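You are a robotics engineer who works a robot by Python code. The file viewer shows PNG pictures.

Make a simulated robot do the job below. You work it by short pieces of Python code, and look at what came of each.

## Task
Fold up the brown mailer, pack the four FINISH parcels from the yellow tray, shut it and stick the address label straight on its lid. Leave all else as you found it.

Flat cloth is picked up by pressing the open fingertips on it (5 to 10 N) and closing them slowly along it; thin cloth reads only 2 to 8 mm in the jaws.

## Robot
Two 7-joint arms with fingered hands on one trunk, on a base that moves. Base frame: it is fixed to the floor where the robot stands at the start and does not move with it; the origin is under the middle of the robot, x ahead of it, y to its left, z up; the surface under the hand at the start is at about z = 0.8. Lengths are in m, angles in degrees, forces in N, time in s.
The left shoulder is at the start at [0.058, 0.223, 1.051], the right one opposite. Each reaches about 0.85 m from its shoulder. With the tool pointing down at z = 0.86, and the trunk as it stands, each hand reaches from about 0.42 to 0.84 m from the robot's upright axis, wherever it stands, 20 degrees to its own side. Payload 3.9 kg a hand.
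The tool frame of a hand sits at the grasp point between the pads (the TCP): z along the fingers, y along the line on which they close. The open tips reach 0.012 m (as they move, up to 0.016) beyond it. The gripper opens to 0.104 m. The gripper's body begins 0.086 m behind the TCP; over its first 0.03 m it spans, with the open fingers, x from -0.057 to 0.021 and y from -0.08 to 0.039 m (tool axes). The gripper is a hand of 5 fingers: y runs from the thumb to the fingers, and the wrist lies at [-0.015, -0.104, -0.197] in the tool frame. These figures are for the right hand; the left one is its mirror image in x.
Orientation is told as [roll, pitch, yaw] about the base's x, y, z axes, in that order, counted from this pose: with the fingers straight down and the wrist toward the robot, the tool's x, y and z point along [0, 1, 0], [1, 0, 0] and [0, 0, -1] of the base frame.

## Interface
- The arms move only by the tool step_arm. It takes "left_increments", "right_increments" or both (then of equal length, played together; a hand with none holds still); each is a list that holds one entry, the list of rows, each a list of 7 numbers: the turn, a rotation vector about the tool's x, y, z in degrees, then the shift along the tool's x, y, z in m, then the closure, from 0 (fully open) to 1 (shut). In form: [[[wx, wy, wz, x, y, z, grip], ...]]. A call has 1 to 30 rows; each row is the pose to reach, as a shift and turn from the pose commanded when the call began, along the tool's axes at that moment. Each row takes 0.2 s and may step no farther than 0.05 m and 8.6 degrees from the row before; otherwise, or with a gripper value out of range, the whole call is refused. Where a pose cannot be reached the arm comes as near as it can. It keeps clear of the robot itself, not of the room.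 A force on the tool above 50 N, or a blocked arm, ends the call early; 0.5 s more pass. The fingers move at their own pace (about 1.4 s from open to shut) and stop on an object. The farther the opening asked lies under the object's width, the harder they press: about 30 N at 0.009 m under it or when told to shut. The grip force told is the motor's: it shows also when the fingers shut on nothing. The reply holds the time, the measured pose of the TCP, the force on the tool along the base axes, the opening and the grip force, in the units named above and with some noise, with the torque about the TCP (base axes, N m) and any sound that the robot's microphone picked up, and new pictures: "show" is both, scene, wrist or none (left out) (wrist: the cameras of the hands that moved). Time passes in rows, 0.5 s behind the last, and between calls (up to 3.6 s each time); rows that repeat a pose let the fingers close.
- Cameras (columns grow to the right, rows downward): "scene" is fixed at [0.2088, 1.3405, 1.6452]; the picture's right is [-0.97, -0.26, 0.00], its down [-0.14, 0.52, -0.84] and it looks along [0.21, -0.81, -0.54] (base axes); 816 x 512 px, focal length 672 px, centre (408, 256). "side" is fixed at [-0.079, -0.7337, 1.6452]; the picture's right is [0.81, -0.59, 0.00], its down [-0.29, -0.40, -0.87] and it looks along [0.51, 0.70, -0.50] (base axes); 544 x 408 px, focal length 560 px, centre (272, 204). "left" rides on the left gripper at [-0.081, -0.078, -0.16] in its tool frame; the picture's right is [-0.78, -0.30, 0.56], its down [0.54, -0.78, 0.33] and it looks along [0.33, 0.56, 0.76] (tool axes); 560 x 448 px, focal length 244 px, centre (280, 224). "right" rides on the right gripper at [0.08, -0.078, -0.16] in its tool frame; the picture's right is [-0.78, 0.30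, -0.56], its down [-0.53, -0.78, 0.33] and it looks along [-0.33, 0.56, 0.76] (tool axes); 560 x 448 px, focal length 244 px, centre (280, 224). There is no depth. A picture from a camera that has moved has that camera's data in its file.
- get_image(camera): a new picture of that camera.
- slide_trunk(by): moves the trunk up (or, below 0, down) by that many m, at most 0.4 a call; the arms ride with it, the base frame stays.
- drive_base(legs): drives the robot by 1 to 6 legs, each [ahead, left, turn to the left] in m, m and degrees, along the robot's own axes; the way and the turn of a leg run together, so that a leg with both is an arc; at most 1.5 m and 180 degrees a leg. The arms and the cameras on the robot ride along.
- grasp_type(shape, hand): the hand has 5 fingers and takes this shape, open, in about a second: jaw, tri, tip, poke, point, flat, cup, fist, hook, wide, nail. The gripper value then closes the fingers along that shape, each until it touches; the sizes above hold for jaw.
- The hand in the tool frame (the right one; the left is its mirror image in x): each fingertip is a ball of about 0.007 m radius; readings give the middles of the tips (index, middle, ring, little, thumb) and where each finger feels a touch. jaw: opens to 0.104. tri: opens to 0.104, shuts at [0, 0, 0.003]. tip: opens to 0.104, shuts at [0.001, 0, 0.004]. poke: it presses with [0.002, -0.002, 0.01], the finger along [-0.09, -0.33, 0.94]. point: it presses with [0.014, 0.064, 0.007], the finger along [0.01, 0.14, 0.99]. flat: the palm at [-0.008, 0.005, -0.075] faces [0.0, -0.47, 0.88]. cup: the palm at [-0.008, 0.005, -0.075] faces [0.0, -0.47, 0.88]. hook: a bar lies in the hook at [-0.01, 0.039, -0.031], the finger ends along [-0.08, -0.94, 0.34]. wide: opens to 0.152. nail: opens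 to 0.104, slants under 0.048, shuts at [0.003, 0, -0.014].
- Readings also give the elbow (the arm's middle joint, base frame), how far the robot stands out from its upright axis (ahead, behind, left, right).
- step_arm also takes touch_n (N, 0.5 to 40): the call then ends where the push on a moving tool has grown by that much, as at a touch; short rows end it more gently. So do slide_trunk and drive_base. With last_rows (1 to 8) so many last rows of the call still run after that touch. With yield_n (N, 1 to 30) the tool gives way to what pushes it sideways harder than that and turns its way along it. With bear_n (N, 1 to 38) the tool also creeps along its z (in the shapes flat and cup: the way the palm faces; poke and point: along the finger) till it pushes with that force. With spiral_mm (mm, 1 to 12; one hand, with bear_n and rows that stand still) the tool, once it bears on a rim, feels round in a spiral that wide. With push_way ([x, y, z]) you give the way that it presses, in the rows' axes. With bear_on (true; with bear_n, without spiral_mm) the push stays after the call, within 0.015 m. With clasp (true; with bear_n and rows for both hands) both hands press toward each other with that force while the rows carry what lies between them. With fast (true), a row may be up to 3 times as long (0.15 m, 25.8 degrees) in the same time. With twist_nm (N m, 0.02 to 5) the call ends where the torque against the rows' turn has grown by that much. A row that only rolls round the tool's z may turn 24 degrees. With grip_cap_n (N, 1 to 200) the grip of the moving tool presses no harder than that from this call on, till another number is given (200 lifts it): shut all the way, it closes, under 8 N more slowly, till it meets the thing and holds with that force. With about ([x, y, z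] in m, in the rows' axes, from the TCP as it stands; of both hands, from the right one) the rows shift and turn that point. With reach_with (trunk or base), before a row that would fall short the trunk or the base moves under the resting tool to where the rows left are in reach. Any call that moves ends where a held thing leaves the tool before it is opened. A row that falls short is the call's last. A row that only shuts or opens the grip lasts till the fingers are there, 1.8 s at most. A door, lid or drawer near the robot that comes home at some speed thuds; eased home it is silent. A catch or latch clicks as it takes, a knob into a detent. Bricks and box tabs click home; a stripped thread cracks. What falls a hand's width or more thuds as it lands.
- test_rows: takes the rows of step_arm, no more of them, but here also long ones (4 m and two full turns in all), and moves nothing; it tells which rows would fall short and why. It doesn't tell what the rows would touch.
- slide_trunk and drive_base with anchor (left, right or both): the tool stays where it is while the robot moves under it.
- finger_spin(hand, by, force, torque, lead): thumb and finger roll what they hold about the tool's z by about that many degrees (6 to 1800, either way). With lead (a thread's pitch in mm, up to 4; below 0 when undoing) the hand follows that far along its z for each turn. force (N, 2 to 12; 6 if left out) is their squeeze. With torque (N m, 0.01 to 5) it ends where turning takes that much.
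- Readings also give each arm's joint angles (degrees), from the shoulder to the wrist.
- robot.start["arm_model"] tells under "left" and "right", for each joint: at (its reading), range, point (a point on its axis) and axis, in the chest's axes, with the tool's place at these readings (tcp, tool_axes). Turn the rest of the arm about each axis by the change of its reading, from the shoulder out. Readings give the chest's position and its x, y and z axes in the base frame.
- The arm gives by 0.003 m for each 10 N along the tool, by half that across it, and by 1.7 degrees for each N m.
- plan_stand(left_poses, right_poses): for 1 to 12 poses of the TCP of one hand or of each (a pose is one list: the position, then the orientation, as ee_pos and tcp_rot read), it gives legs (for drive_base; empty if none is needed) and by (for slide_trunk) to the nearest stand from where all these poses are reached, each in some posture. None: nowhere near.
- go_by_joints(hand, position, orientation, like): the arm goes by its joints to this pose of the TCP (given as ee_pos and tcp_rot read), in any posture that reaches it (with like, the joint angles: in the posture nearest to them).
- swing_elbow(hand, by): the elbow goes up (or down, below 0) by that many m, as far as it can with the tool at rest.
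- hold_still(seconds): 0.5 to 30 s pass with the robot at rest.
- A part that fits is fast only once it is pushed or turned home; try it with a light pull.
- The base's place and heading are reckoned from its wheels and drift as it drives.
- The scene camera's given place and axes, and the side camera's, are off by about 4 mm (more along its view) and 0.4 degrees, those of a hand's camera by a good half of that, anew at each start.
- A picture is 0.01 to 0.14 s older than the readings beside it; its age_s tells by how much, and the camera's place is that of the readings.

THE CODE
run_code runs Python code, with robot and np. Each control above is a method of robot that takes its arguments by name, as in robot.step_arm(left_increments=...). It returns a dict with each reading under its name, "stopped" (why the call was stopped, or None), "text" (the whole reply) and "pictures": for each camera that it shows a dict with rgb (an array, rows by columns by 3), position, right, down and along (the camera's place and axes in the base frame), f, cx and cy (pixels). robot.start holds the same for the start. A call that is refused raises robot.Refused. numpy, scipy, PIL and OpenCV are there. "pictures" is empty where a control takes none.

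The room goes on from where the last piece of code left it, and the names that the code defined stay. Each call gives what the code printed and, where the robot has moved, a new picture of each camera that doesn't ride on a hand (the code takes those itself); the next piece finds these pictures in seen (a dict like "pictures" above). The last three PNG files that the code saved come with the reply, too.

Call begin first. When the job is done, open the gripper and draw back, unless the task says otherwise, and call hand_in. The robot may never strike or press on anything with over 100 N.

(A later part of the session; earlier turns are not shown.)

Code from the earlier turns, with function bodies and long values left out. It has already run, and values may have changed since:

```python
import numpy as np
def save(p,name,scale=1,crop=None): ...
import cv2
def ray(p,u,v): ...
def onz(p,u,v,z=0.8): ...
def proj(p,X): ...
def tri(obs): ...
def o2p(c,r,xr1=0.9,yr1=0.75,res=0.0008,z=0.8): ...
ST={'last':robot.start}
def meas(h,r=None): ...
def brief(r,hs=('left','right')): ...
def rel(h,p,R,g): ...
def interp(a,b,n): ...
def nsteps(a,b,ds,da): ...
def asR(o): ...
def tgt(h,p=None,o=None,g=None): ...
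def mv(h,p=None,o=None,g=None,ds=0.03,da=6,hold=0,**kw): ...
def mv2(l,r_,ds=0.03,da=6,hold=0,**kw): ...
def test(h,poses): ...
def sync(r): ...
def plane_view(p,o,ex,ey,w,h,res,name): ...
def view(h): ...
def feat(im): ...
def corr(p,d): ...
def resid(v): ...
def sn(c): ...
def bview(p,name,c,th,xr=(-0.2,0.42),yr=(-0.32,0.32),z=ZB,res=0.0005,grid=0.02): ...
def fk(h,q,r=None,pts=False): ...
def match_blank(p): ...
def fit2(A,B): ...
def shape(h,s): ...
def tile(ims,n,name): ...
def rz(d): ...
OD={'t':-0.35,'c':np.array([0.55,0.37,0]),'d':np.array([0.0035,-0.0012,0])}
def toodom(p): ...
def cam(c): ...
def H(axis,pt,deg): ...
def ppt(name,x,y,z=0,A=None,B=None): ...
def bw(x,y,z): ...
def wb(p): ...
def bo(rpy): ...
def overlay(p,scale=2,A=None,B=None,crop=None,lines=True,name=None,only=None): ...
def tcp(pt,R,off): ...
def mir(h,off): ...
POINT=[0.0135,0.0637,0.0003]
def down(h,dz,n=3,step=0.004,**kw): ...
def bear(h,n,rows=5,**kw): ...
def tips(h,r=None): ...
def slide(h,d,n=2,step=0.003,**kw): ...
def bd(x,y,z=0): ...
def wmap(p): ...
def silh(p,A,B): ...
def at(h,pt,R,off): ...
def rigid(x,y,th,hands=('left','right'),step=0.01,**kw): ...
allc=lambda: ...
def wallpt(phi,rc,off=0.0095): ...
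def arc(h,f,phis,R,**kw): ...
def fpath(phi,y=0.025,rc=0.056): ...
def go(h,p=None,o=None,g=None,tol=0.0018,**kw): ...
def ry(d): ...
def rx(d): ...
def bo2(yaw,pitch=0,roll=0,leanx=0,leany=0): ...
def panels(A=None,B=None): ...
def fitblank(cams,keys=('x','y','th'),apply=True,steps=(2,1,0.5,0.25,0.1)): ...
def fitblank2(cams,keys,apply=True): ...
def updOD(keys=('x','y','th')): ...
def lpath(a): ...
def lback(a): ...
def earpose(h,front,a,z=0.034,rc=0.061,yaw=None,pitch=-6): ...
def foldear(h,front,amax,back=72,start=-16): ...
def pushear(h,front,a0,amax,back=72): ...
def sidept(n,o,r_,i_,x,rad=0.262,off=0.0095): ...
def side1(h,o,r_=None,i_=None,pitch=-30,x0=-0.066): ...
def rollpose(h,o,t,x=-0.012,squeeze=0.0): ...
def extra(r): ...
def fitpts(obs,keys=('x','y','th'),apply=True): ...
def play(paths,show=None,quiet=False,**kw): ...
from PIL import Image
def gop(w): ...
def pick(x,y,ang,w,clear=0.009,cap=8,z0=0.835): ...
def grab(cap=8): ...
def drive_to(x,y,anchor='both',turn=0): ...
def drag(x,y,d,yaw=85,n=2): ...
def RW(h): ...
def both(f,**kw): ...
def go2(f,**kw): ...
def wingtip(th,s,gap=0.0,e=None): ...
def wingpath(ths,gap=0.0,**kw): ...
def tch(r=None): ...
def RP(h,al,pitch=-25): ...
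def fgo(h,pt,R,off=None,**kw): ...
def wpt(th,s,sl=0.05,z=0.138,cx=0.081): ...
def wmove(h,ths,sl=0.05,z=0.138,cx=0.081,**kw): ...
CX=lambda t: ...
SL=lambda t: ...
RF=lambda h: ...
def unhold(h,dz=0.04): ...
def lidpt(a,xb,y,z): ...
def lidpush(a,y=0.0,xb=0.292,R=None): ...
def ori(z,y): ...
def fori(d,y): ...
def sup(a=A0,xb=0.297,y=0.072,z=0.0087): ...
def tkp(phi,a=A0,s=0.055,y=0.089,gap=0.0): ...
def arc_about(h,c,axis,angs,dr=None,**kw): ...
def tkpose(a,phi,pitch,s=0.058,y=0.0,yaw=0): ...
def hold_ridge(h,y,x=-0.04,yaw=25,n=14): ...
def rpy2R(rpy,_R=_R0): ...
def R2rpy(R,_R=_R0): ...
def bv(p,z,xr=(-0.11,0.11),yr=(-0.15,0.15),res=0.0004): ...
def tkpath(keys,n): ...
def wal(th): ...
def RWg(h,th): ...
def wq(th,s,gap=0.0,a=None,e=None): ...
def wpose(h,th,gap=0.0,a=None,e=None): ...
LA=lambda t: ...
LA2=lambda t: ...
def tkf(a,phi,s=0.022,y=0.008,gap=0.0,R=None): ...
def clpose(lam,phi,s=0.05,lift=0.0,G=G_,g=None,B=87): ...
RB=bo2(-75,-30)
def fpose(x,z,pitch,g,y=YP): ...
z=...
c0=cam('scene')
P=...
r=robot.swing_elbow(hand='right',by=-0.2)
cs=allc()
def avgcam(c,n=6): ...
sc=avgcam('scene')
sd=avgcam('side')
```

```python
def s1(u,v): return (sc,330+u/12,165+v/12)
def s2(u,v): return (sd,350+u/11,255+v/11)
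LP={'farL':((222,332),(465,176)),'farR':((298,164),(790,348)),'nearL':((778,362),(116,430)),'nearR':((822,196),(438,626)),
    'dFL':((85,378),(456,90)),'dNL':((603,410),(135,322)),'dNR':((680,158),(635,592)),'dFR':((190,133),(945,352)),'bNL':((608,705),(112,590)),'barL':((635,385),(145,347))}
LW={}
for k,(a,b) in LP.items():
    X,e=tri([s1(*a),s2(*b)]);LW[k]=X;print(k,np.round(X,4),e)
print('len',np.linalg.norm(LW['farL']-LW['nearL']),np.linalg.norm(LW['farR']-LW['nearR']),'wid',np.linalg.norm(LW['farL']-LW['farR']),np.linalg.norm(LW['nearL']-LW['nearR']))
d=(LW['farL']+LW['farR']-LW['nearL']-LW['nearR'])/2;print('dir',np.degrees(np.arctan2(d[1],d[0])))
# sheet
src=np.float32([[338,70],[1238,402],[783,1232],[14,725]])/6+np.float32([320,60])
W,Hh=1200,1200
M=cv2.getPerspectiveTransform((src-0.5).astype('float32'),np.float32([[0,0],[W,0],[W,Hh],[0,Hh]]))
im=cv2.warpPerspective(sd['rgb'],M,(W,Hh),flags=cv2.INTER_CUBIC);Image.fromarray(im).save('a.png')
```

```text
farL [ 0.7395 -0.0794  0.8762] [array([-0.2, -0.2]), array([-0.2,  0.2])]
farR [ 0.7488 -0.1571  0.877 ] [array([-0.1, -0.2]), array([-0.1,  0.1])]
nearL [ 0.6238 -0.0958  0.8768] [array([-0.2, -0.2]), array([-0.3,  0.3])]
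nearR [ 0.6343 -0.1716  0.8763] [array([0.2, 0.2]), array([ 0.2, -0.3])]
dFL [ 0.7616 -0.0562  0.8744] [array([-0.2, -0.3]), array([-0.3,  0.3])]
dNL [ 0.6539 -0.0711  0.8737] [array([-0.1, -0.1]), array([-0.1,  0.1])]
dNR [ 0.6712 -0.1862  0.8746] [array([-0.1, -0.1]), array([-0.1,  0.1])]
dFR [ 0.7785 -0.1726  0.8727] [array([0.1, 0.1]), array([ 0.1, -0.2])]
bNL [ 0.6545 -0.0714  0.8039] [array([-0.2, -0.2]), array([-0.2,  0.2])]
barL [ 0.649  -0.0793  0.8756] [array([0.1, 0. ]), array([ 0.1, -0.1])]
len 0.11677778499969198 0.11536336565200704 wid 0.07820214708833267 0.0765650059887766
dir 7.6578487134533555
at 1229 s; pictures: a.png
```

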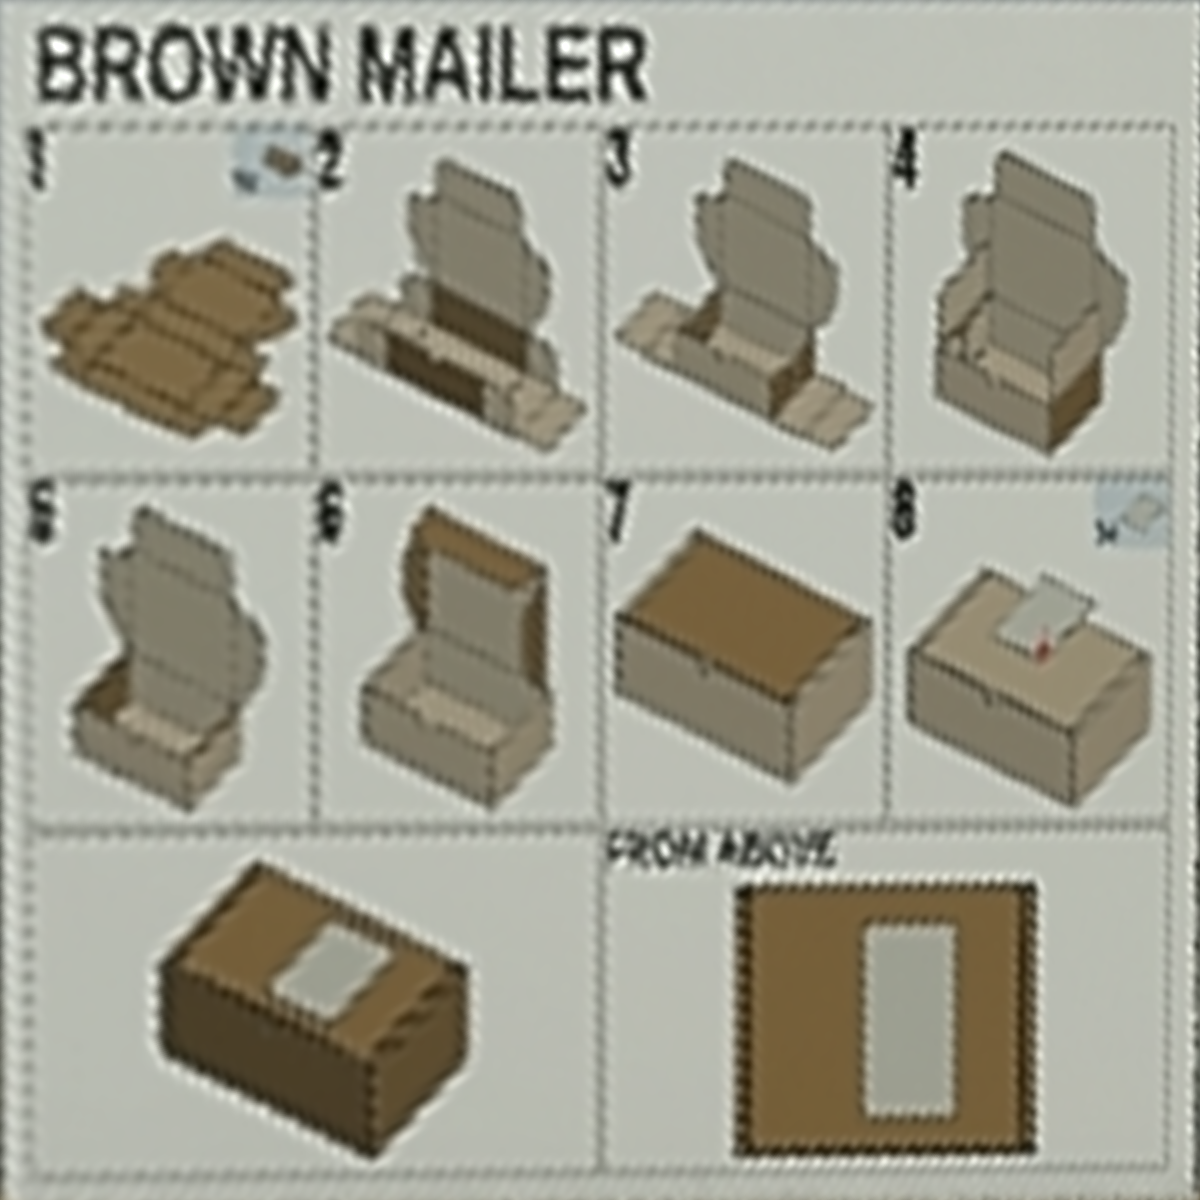

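```python
LTH=7.7
LN=(LW['nearL']+LW['nearR'])/2
def lw(a,b,c): return LN+rz(LTH)@np.array([a,b,0])+[0,0,c]
def RL(p,yaw=0): return rz(LTH)@rpy2R([0,p,yaw])
print(LN)
for pit in (-55,-60):
    R=RL(pit)
    print(test('right',[(lw(-0.1,0,0.12),RL(-45)),(lw(-0.05,0,0.02),R),(lw(0.015,0,0),R),(lw(0.02,0,0.06),R)]))
    print('wrist',lw(0.015,0,0)+R@[-0.015,-0.104,-0.197])
    Rb=bo2(0,pit)
    print(test('right',[(bw(-0.03,-0.02,0.18),Rb),(bw(-0.043,-0.02,0.09),Rb),(bw(-0.1,-0.02,0.09),Rb)]))
    print('wrist',bw(-0.043,-0.02,0.09)+Rb@[-0.015,-0.104,-0.197])
print([(j['range']) for j in robot.start['arm_model']['right']['joints']] if 'joints' in robot.start['arm_model']['right'] else robot.start['arm_model']['right'])
```

```text
[ 0.62907532 -0.13370404  0.87657122]
every row is in reach
right fingertips at the last pose, as now bent (base frame): [[0.683, -0.122, 0.982], [0.687, -0.138, 0.983], [0.686, -0.155, 0.985], [0.672, -0.173, 0.994], [0.618, -0.136, 0.887]]
wrist [ 0.42691789 -0.17617328  0.90437396]
every row is in reach
right fingertips at the last pose, as now bent (base frame): [[0.418, 0.229, 0.935], [0.425, 0.214, 0.936], [0.426, 0.196, 0.939], [0.414, 0.177, 0.948], [0.356, 0.205, 0.84]]
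wrist [0.23121084 0.15350381 0.91780275]
every row is in reach
right fingertips at the last pose, as now bent (base frame): [[0.679, -0.122, 0.985], [0.683, -0.139, 0.986], [0.682, -0.156, 0.988], [0.667, -0.173, 0.996], [0.622, -0.135, 0.885]]
wrist [ 0.42535006 -0.17638526  0.88500457]
every row is in reach
right fingertips at the last pose, as now bent (base frame): [[0.414, 0.228, 0.938], [0.421, 0.212, 0.939], [0.422, 0.195, 0.941], [0.409, 0.176, 0.949], [0.36, 0.206, 0.838]]
wrist [0.22969233 0.15305977 0.89843336]
{'at': [101.76, 29.19, -55.52, 104.83, -116.81, 110.77, -118.64], 'range': [[-66.0, 170.0], [-23.0, 147.0], [-147.0, 147.0], [2.0, 144.0], [-164.0, 164.0], [-115.0, 115.0], [-172.0, 172.0]], 'point': [[0.038, -0.1547, 0.0002], [0.0381, -0.2242, 0.0001], [0.122, -0.2722, 0.0177], [0.3235, -0.3696, 0.0715], [0.3462, -0.296, 0.1334], [0.3563, -0.1274, 0.2507], [0.3963, -0.1274, 0.213]], 'axis': [[0.0002, -1.0, -0.0011], [0.2056, 0.0011, -0.9786], [0.8545, -0.4877, 0.179], [-0.4396, -0.4951, 0.7494], [0.049, 0.8199, 0.5704], [-0.6022, 0.4799, -0.6381], [0.7277, 0.0012, -0.6859]], 'slides': [False, False, False, False, False, False, False], 'tcp': [0.4924, -0.1122, 0.0739], 'tool_axes': [[-0.0004, 1.0, 0.0013], [0.9857, 0.0001, 0.1684], [0.1684, 0.0013, -0.9857]]}
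at 1231 s; pictures: scene, side
```

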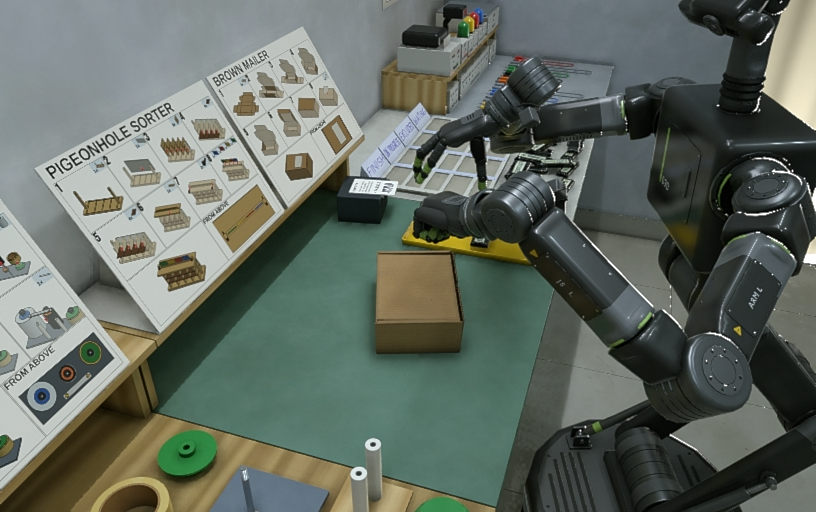

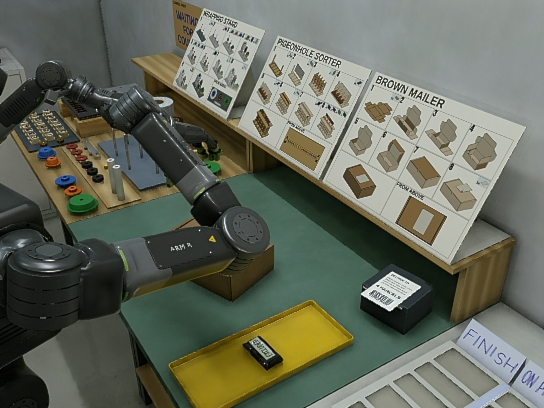

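```python
r=go('right',lw(-0.12,0.08,0.17),RL(-30),0.5);print(r['right_elbow'],r['right_joint angles'])
r=go('right',lw(-0.04,-0.06,0.10),RL(-35),0.75);print(r['right_elbow'],r['right_joint angles'])
cA=avgcam('right',3)
save(cA,'a.png',2)
```

```text
t=1236.7 stop=None
 r p=[0.4993, -0.0713, 1.0476] rpy=[0.4, -30.3, 7.5] F=[0.5, -0.5, 0.7] T=[0.02, 0.0, 0.01] op=0.0519 gf=0.2
[0.1599, -0.3707, 1.1439] [57.2, 82.1, -52.7, 132.1, 27.5, -60.7, 70.7]
t=1238.7 stop=None
 r p=[0.5984, -0.1991, 0.9754] rpy=[0.0, -35.1, 7.7] F=[-0.1, 0.3, 0.0] T=[-0.03, -0.02, 0.05] op=0.0261 gf=0.1
[0.1418, -0.379, 1.1454] [45.8, 85.6, -56.8, 103.2, 9.8, -24.3, 80.5]
at 1239 s; pictures: scene, side, a.png
```

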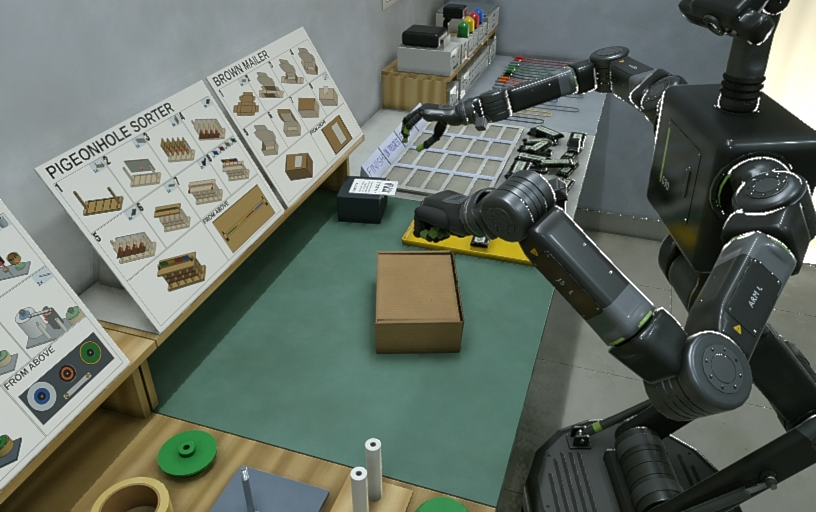

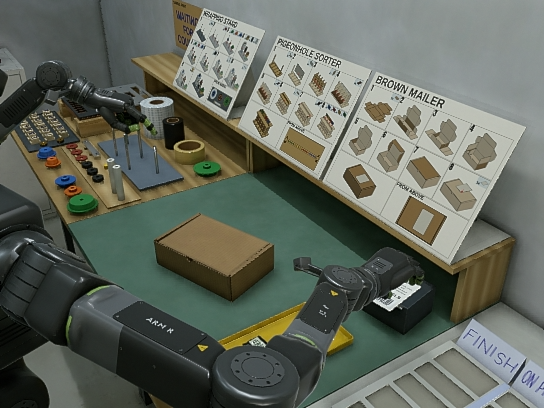

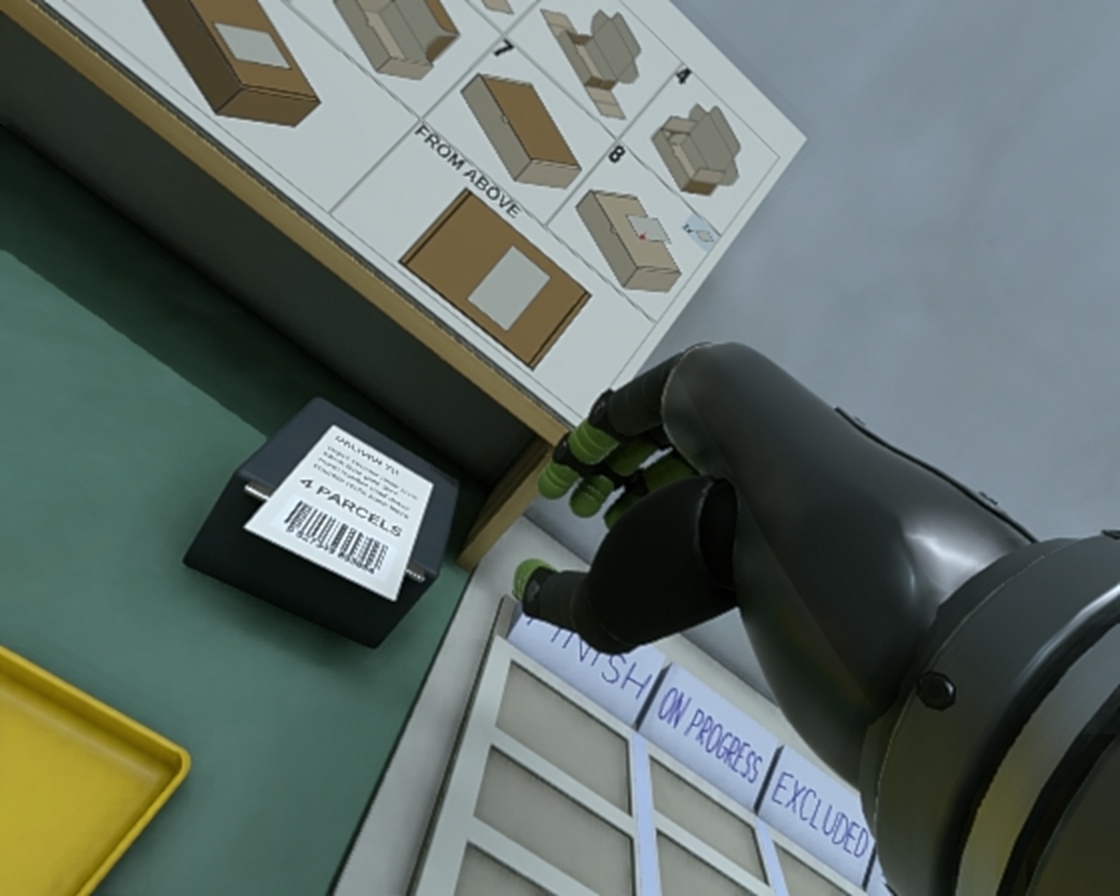

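```python
def refine_quad(p,q,w=2.5,sign=1,spans=None):
    """q: 4x2 rough corners; fits the four edges (bright inside if sign=1)"""
    g=np.asarray(p['rgb']).astype('float32')[...,2];q=np.array(q,float);c=q.mean(0);L=[]
    from scipy.ndimage import map_coordinates
    for i in range(4):
        a,b=q[i],q[(i+1)%4];t=(b-a)/np.linalg.norm(b-a);n=np.array([-t[1],t[0]]);n*=np.sign(n@((a+b)/2-c))
        ss=np.linspace(-w,w,41);pts=[]
        for f in (np.linspace(0.1,0.9,25) if spans is None or spans[i] is None else spans[i]):
            m=a+f*(b-a);X=m+ss[:,None]*n;v=map_coordinates(g,[X[:,1]-0.5,X[:,0]-0.5],order=1)
            d=-sign*np.gradient(v);d=np.clip(d-0.4*d.max(),0,None)
            if d.sum()>0: pts.append(m+n*(d@ss)/d.sum())
        pts=np.float32(pts);vx,vy,x0,y0=cv2.fitLine(pts,cv2.DIST_HUBER,0.3,0.01,0.01).ravel();L.append(np.cross([x0,y0,1],[x0+vx,y0+vy,1]))
    out=[]
    for i in range(4):
        X=np.cross(L[i-1],L[i]);out.append(X[:2]/X[2])
    return np.array(out)
qA=refine_quad(cA,np.array([[245,527],[334,425],[434,483],[395,600]])/2);print(qA)
print([np.round(onz(cA,u,v,0.8765),4) for u,v in qA])
# sheet top view
qb=np.array([[468,188],[592,295],[532,368],[399,261]])/2;qb=refine_quad(cA,qb,2,-1)
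ql=refine_quad(cA,np.array([[513,246],[550,278],[506,331],[468,299]])/2,2,1)
M=cv2.getPerspectiveTransform(np.float32(qb),np.float32([[0.082,0.126],[0.082,-0.126],[-0.082,-0.126],[-0.082,0.126]]))
ll=cv2.perspectiveTransform(np.float32(ql)[None],M)[0];print(np.round(ll,4),ll.mean(0))
r=go('right',lw(-0.045,0.0,0.03),RL(-57),0.72);print(r['right_elbow'],r['right_joint angles'])
cB=avgcam('right',3)
save(cB,'a.png',2)
```

```text
[[121.67377771 263.81946174]
 [166.71963836 212.44407695]
 [216.69439015 241.95689998]
 [197.51606126 300.87507103]]
[array([ 0.6211, -0.099 ,  0.8765]), array([ 0.7376, -0.0845,  0.8765]), array([ 0.7478, -0.1613,  0.8765]), array([ 0.6309, -0.1758,  0.8765])]
[[ 0.0569  0.0172]
 [ 0.0571 -0.0572]
 [-0.0577 -0.0574]
 [-0.0577  0.0171]] [-0.00032285 -0.02006418]
t=1240.0 stop=None
 r p=[0.586, -0.1394, 0.9072] rpy=[0.7, -57.3, 7.0] F=[-0.2, -0.2, 0.4] T=[0.02, 0.01, -0.02] op=0.0290 gf=0.0
[0.1523, -0.3553, 1.0599] [23.7, 71.1, -52.3, 100.5, -60.4, -44.8, 132.2]
at 1240 s; pictures: scene, side, a.png
```

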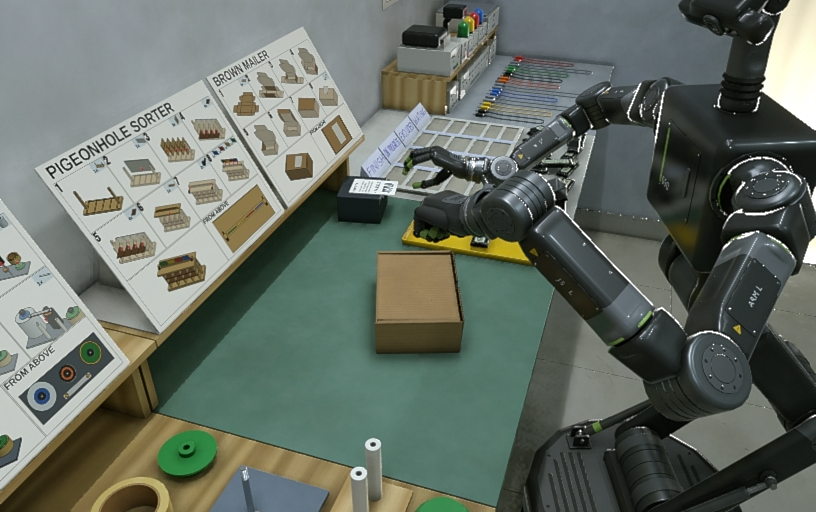

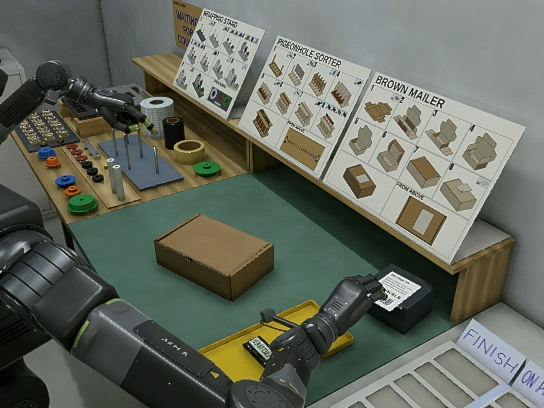

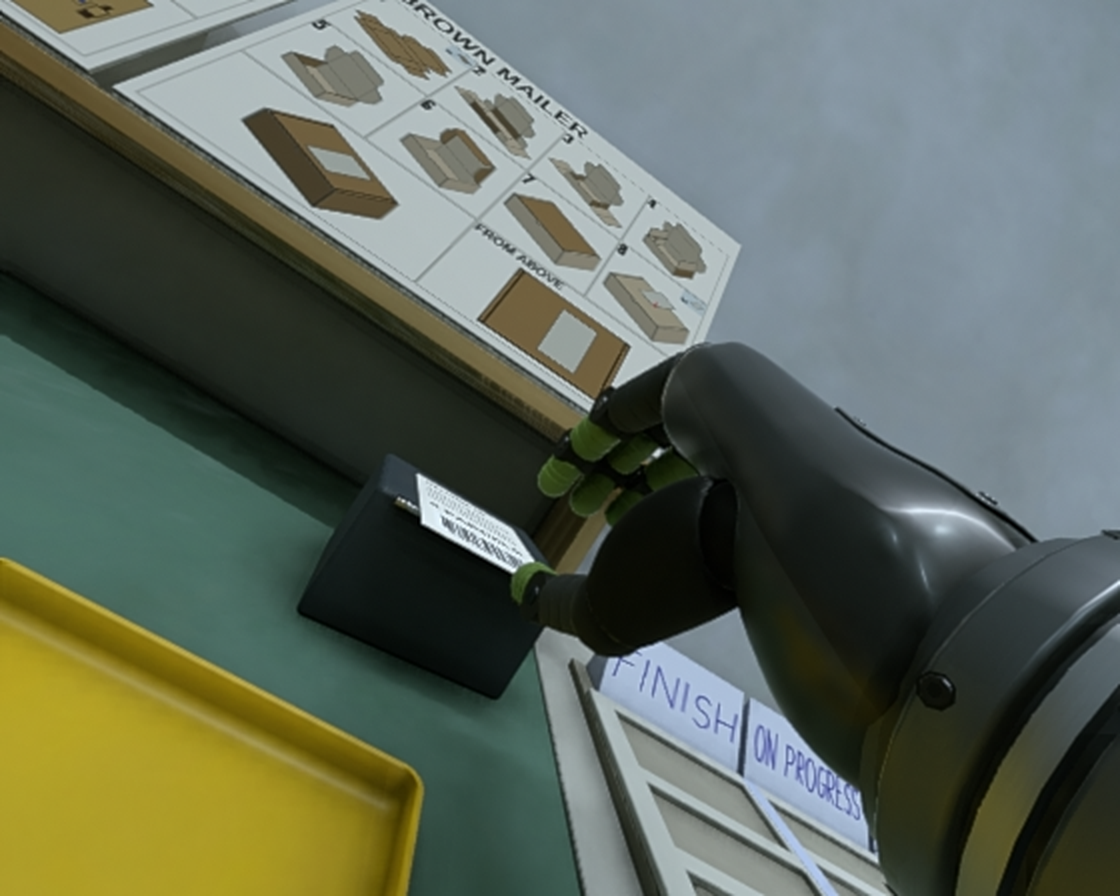

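```python
save(cB,'a.png',10,(185,220,285,310))
save(cA,'b.png',8,(110,195,235,315))
for nm,a,b in (('nearL',qA[0],(420/2,525/2)),('farL',qA[1],(416/2,474/2))):
    print(nm,tri([(cA,*a),(cB,*b)]))
print(cB['position'],cA['position'])
print(np.round([meas('right')[0]+meas('right')[1]@np.array(t) for t in ST['last']['right_fingertips']],4))
```

```text
nearL (array([ 0.62301706, -0.09957436,  0.8740298 ]), [array([0.8, 1. ]), array([-0.8, -1.1])])
farL (array([ 0.73927609, -0.08506079,  0.87508779]), [array([0.5, 0.6]), array([-0.5, -0.6])])
[ 0.40106167 -0.08869124  0.9246244 ] [ 0.43305674 -0.14351259  1.05970894]
[[ 0.6005 -0.1311  0.9233]
 [ 0.6021 -0.1486  0.9227]
 [ 0.6019 -0.1653  0.9256]
 [ 0.5944 -0.1819  0.9334]
 [ 0.5765 -0.141   0.8874]]
at 1240 s; pictures: a.png, b.png
```

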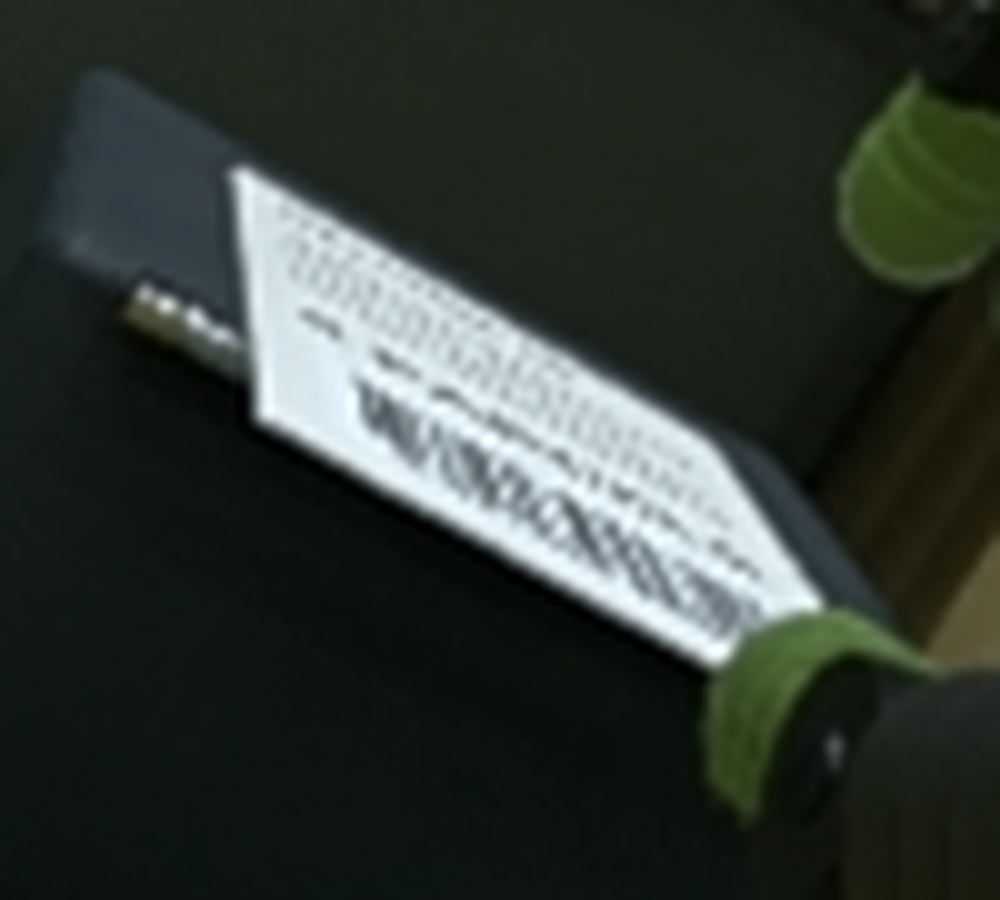

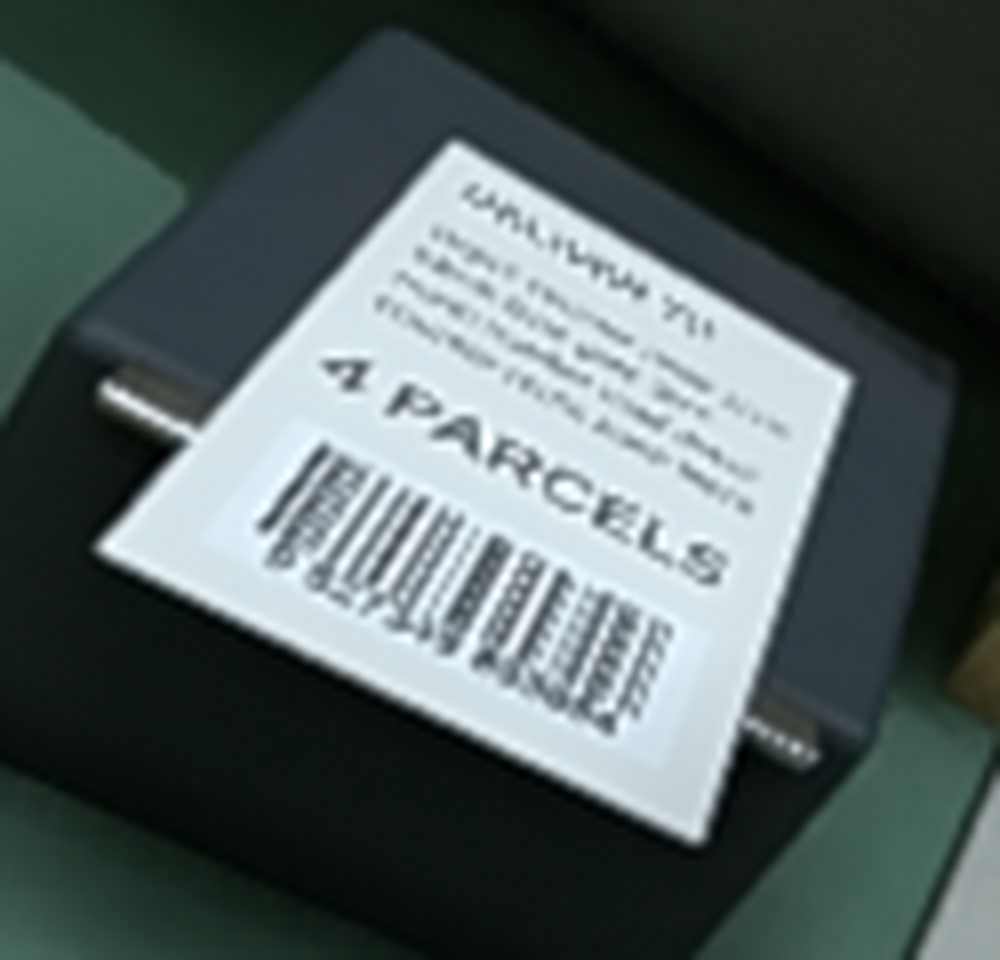

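```python
LN=np.array([0.627,-0.1375,0.8755]);LTH=7.3
r=go('right',lw(-0.05,0.0,0.045),RL(-57),quiet=True)
r=shape('right','tri');print(r['right_fingertips'])
for g in (0.72,0.9,1.0):
    r=mv('right',g=g,hold=5,quiet=True);print(g,r['right_opening'],r['right_grasp_force'],r['right_fingertips'])
save(cam('right'),'a.png',2);save(cam('scene'),'b.png',6,(380,120,540,220))
r=mv('right',g=0.72,hold=3,quiet=True)
```

```text
[[0.0087, 0.0579, 0.0033], [-0.0083, 0.0586, 0.0046], [-0.0244, -0.0067, -0.0517], [-0.0362, -0.0088, -0.0551], [0.0005, -0.058, 0.0017]]
0.72 0.0295 0.1 [[0.009, 0.0222, 0.0042], [-0.0092, 0.022, 0.0048], [-0.0255, -0.0075, -0.0549], [-0.0371, -0.0078, -0.0625], [-0.0003, -0.0225, 0.0029]]
0.9 0.0101 0.1 [[0.0082, 0.0115, 0.0038], [-0.0088, 0.0124, 0.0037], [-0.0253, -0.0079, -0.0564], [-0.0363, -0.0076, -0.0618], [-0.0002, -0.0124, 0.0031]]
1.0 0.0 12.3 [[0.0087, 0.0011, 0.0035], [-0.0094, 0.0028, 0.0031], [-0.0251, -0.0062, -0.0619], [-0.0363, -0.0068, -0.0676], [-0.0017, -0.0045, 0.0035]]
at 1251 s; pictures: scene, side, a.png, b.png
```

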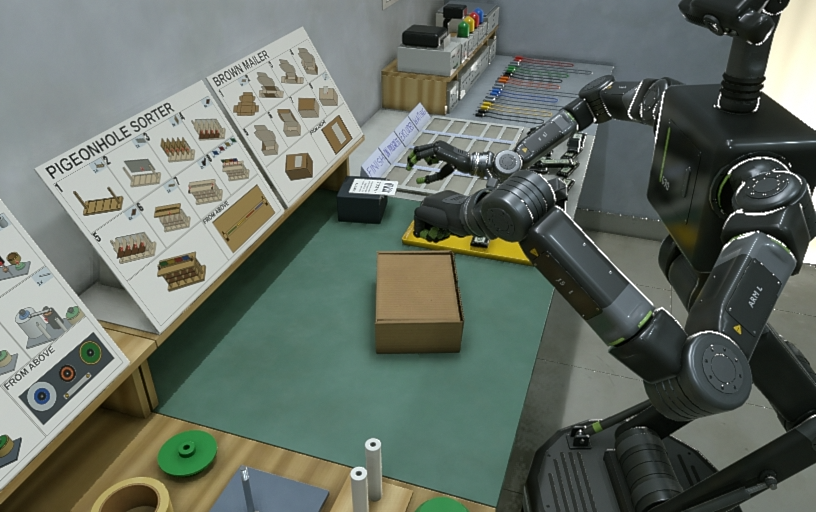

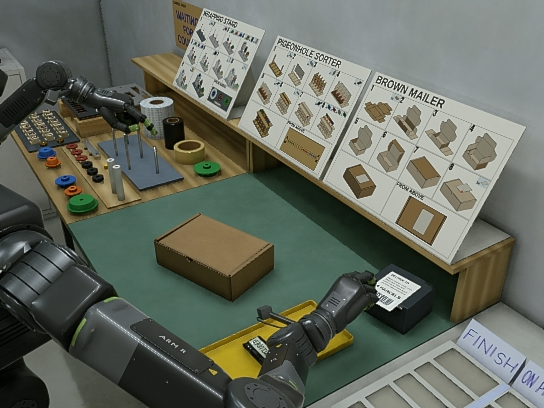

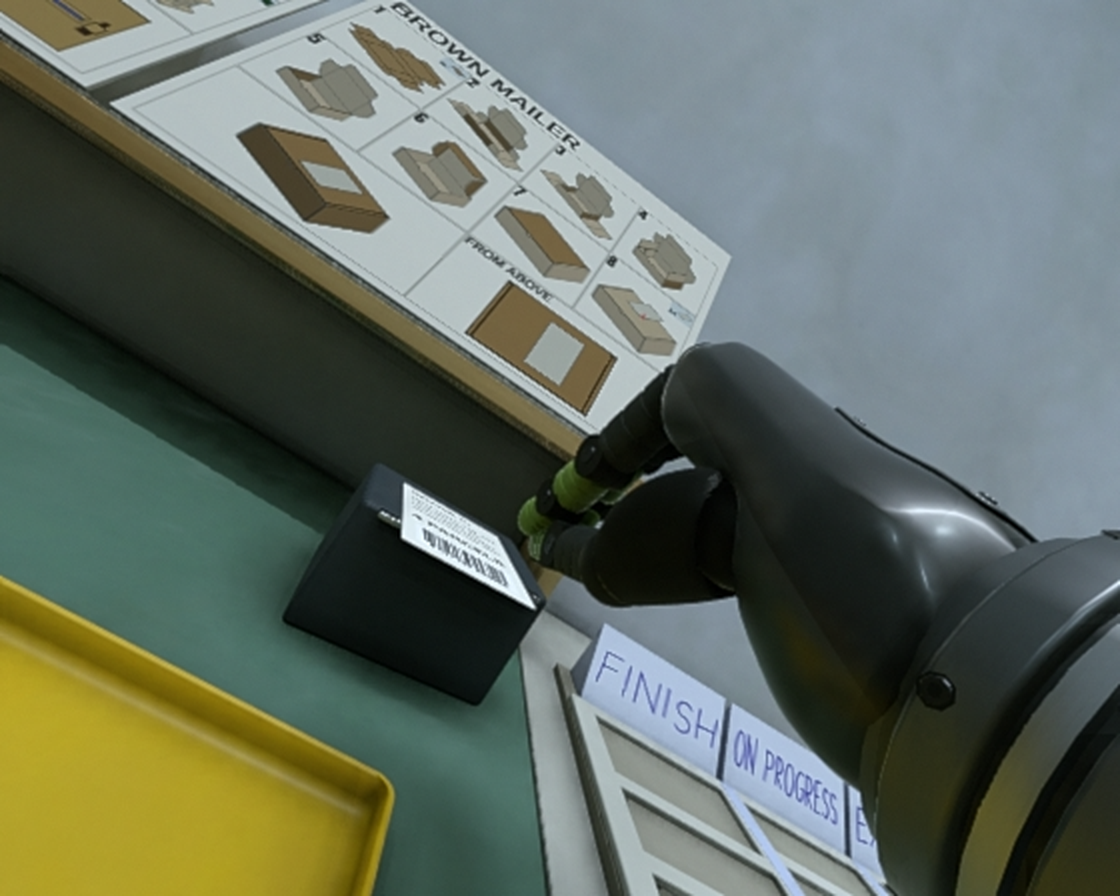

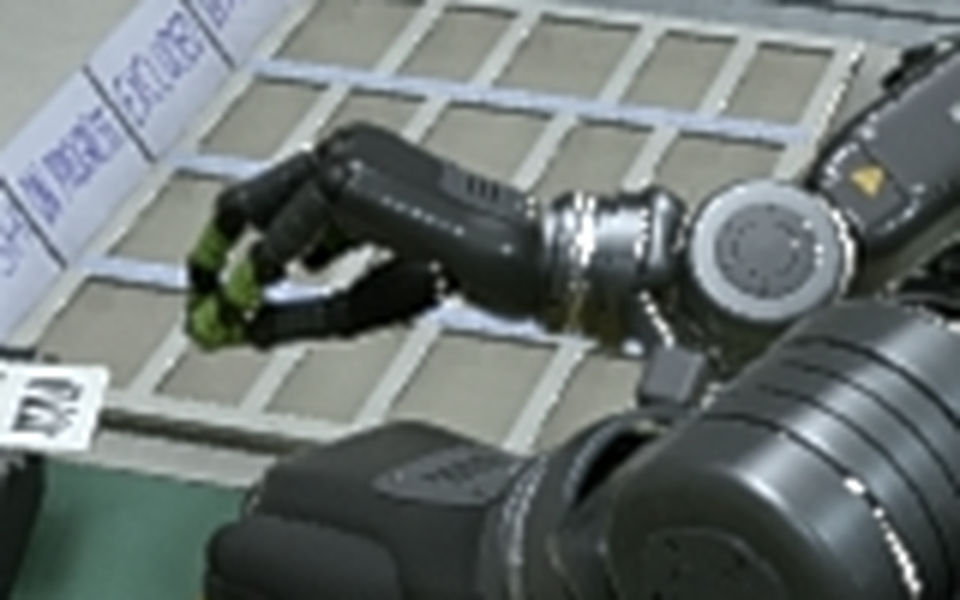

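```python
RG=RL(-60)
r=mv('right',lw(-0.03,0,0.002),RG,0.72,ds=0.008,touch_n=4,hold=1);print(r['right_elbow'],r['right_joint angles'])
def ltips():
    p,R=meas('right');return np.round([rz(LTH).T@(p+R@np.array(t)-LN) for t in ST['last']['right_fingertips']],4)
print(ltips())
if not r['stopped']:
    r=go('right',lw(-0.012,0,0.002),RG);print(ltips())
cC=avgcam('right',2);save(cC,'a.png',6,(170,170,340,330));save(cam('scene'),'b.png',6,(330,130,530,240));save(cam('side'),'c.png',5,(250,240,450,400))
```

```text
t=1253.6 stop=None
 r p=[0.5965, -0.1395, 0.8762] rpy=[-0.3, -60.0, 7.9] F=[-0.5, 0.2, -0.7] T=[0.0, 0.01, 0.02] op=0.0270 gf=0.0
[0.1584, -0.3377, 1.0282] [22.8, 65.3, -52.3, 92.4, -70.5, -45.4, 138.7]
[[-0.0163  0.0104  0.0169]
 [-0.0154 -0.0069  0.0174]
 [-0.0814 -0.0246  0.0224]
 [-0.0889 -0.0339  0.0245]
 [-0.0391  0.0014 -0.02  ]]
t=1254.9 stop=None
 r p=[0.6137, -0.1384, 0.8763] rpy=[-0.2, -60.1, 7.4] F=[0.0, -0.1, 0.2] T=[0.03, -0.05, 0.01] op=0.0270 gf=0.0
[[ 0.0009  0.0092  0.0171]
 [ 0.0017 -0.0081  0.0175]
 [-0.0644 -0.0253  0.0224]
 [-0.072  -0.0346  0.0244]
 [-0.0219  0.0004 -0.0199]]
at 1255 s; pictures: scene, side, a.png, b.png, c.png
```

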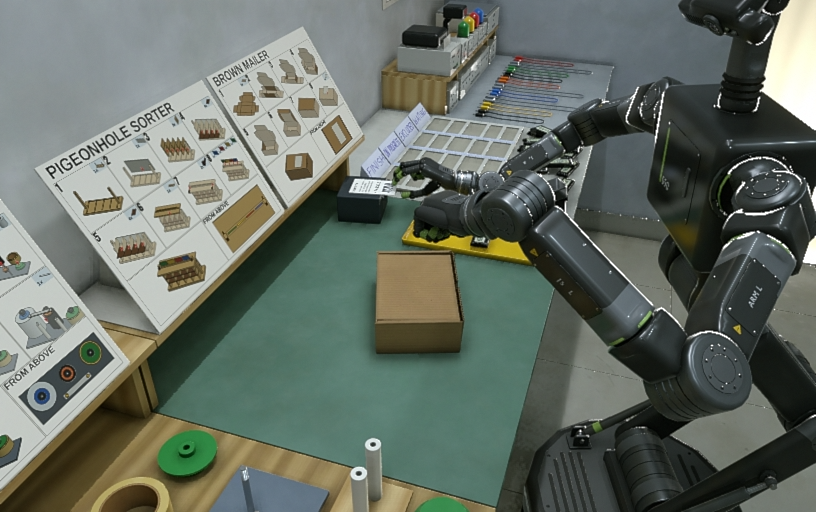

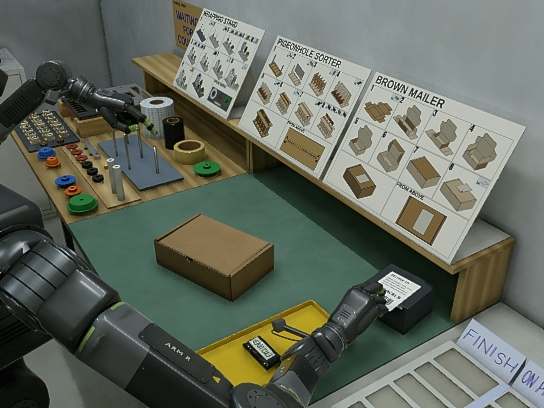

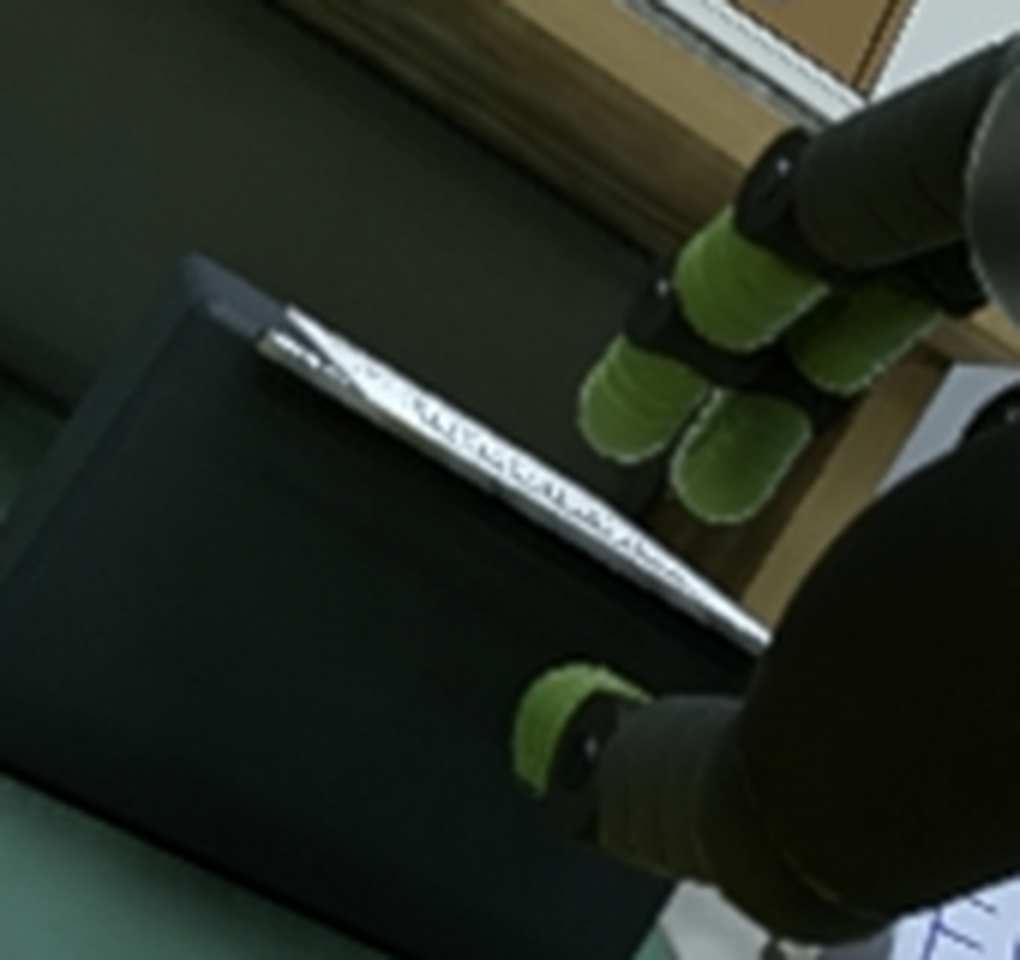

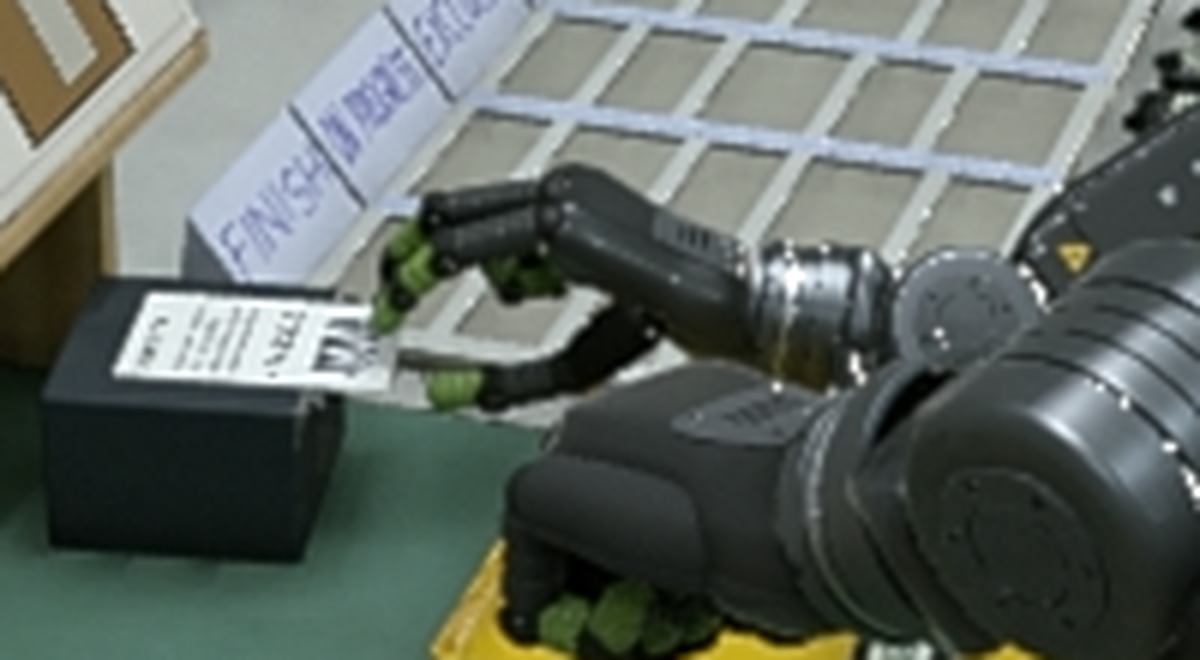

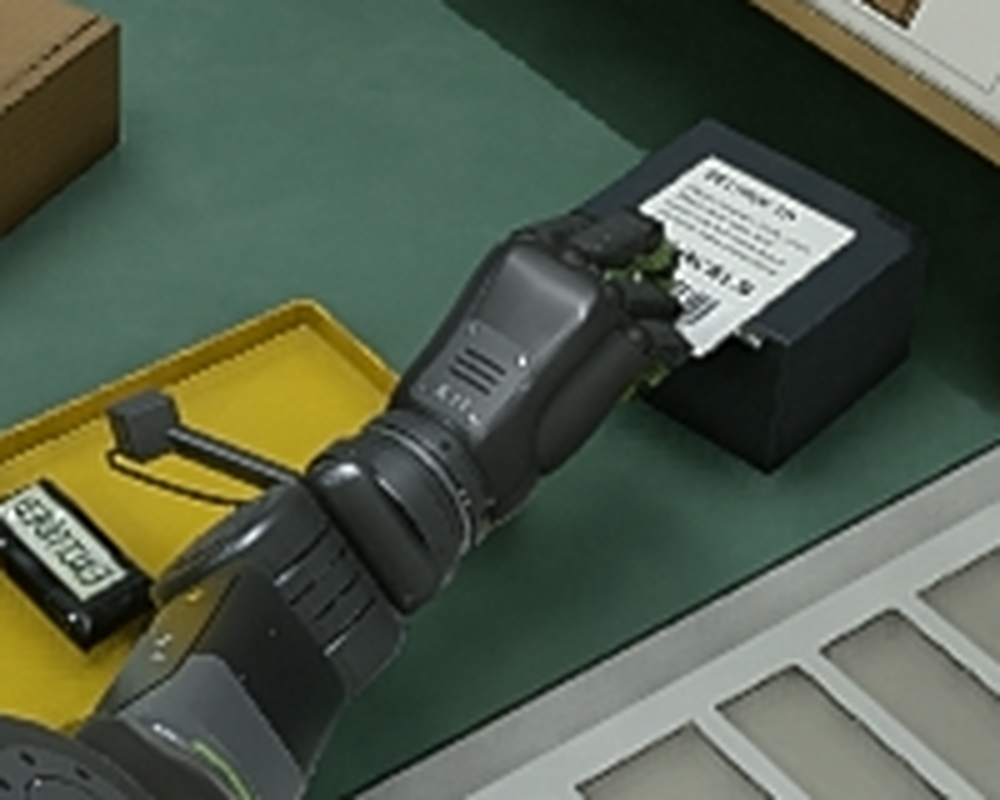

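```python
for nm,a,b in (('nearL',qA[0],(170+365/6,170+395/6)),('farL',qA[1],(170+288/6,170+308/6))):
    print(nm,tri([(cA,*a),(cC,*b)]))
r=mv('right',lw(0.0155,0,0.0028),RG,ds=0.004,touch_n=3,hold=1);print(ltips())
r=mv('right',g=0.86,hold=3);print(ltips())
cD=avgcam('right',2);save(cD,'a.png',6,(170,170,340,330));save(cam('scene'),'b.png',10,(330,140,450,230))
```

```text
nearL (array([ 0.61977108, -0.09964681,  0.87761581]), [array([0.3, 0.3]), array([-0.3, -0.4])])
farL (array([ 0.73422142, -0.08541253,  0.87843895]), [array([0.2, 0.2]), array([-0.2, -0.2])])
t=1256.9 stop=None
 r p=[0.6431, -0.1362, 0.8753] rpy=[-0.3, -59.9, 7.3] F=[0.0, -0.3, -0.5] T=[0.0, -0.02, 0.0] op=0.0270 gf=0.0
[[ 0.0304  0.0076  0.016 ]
 [ 0.0312 -0.0097  0.0165]
 [-0.035  -0.0267  0.0216]
 [-0.0426 -0.0359  0.0237]
 [ 0.0075 -0.0012 -0.0209]]
t=1258.2 stop=None
 r p=[0.6429, -0.1361, 0.8753] rpy=[-0.3, -59.9, 7.3] F=[-0.9, -0.1, -0.1] T=[0.0, -0.02, 0.0] op=0.0145 gf=0.0
[[ 0.0264  0.0088  0.0102]
 [ 0.0274 -0.0098  0.0101]
 [-0.0357 -0.0253  0.0215]
 [-0.0428 -0.0358  0.0237]
 [ 0.0103 -0.0009 -0.0146]]
at 1258 s; pictures: scene, side, a.png, b.png
```

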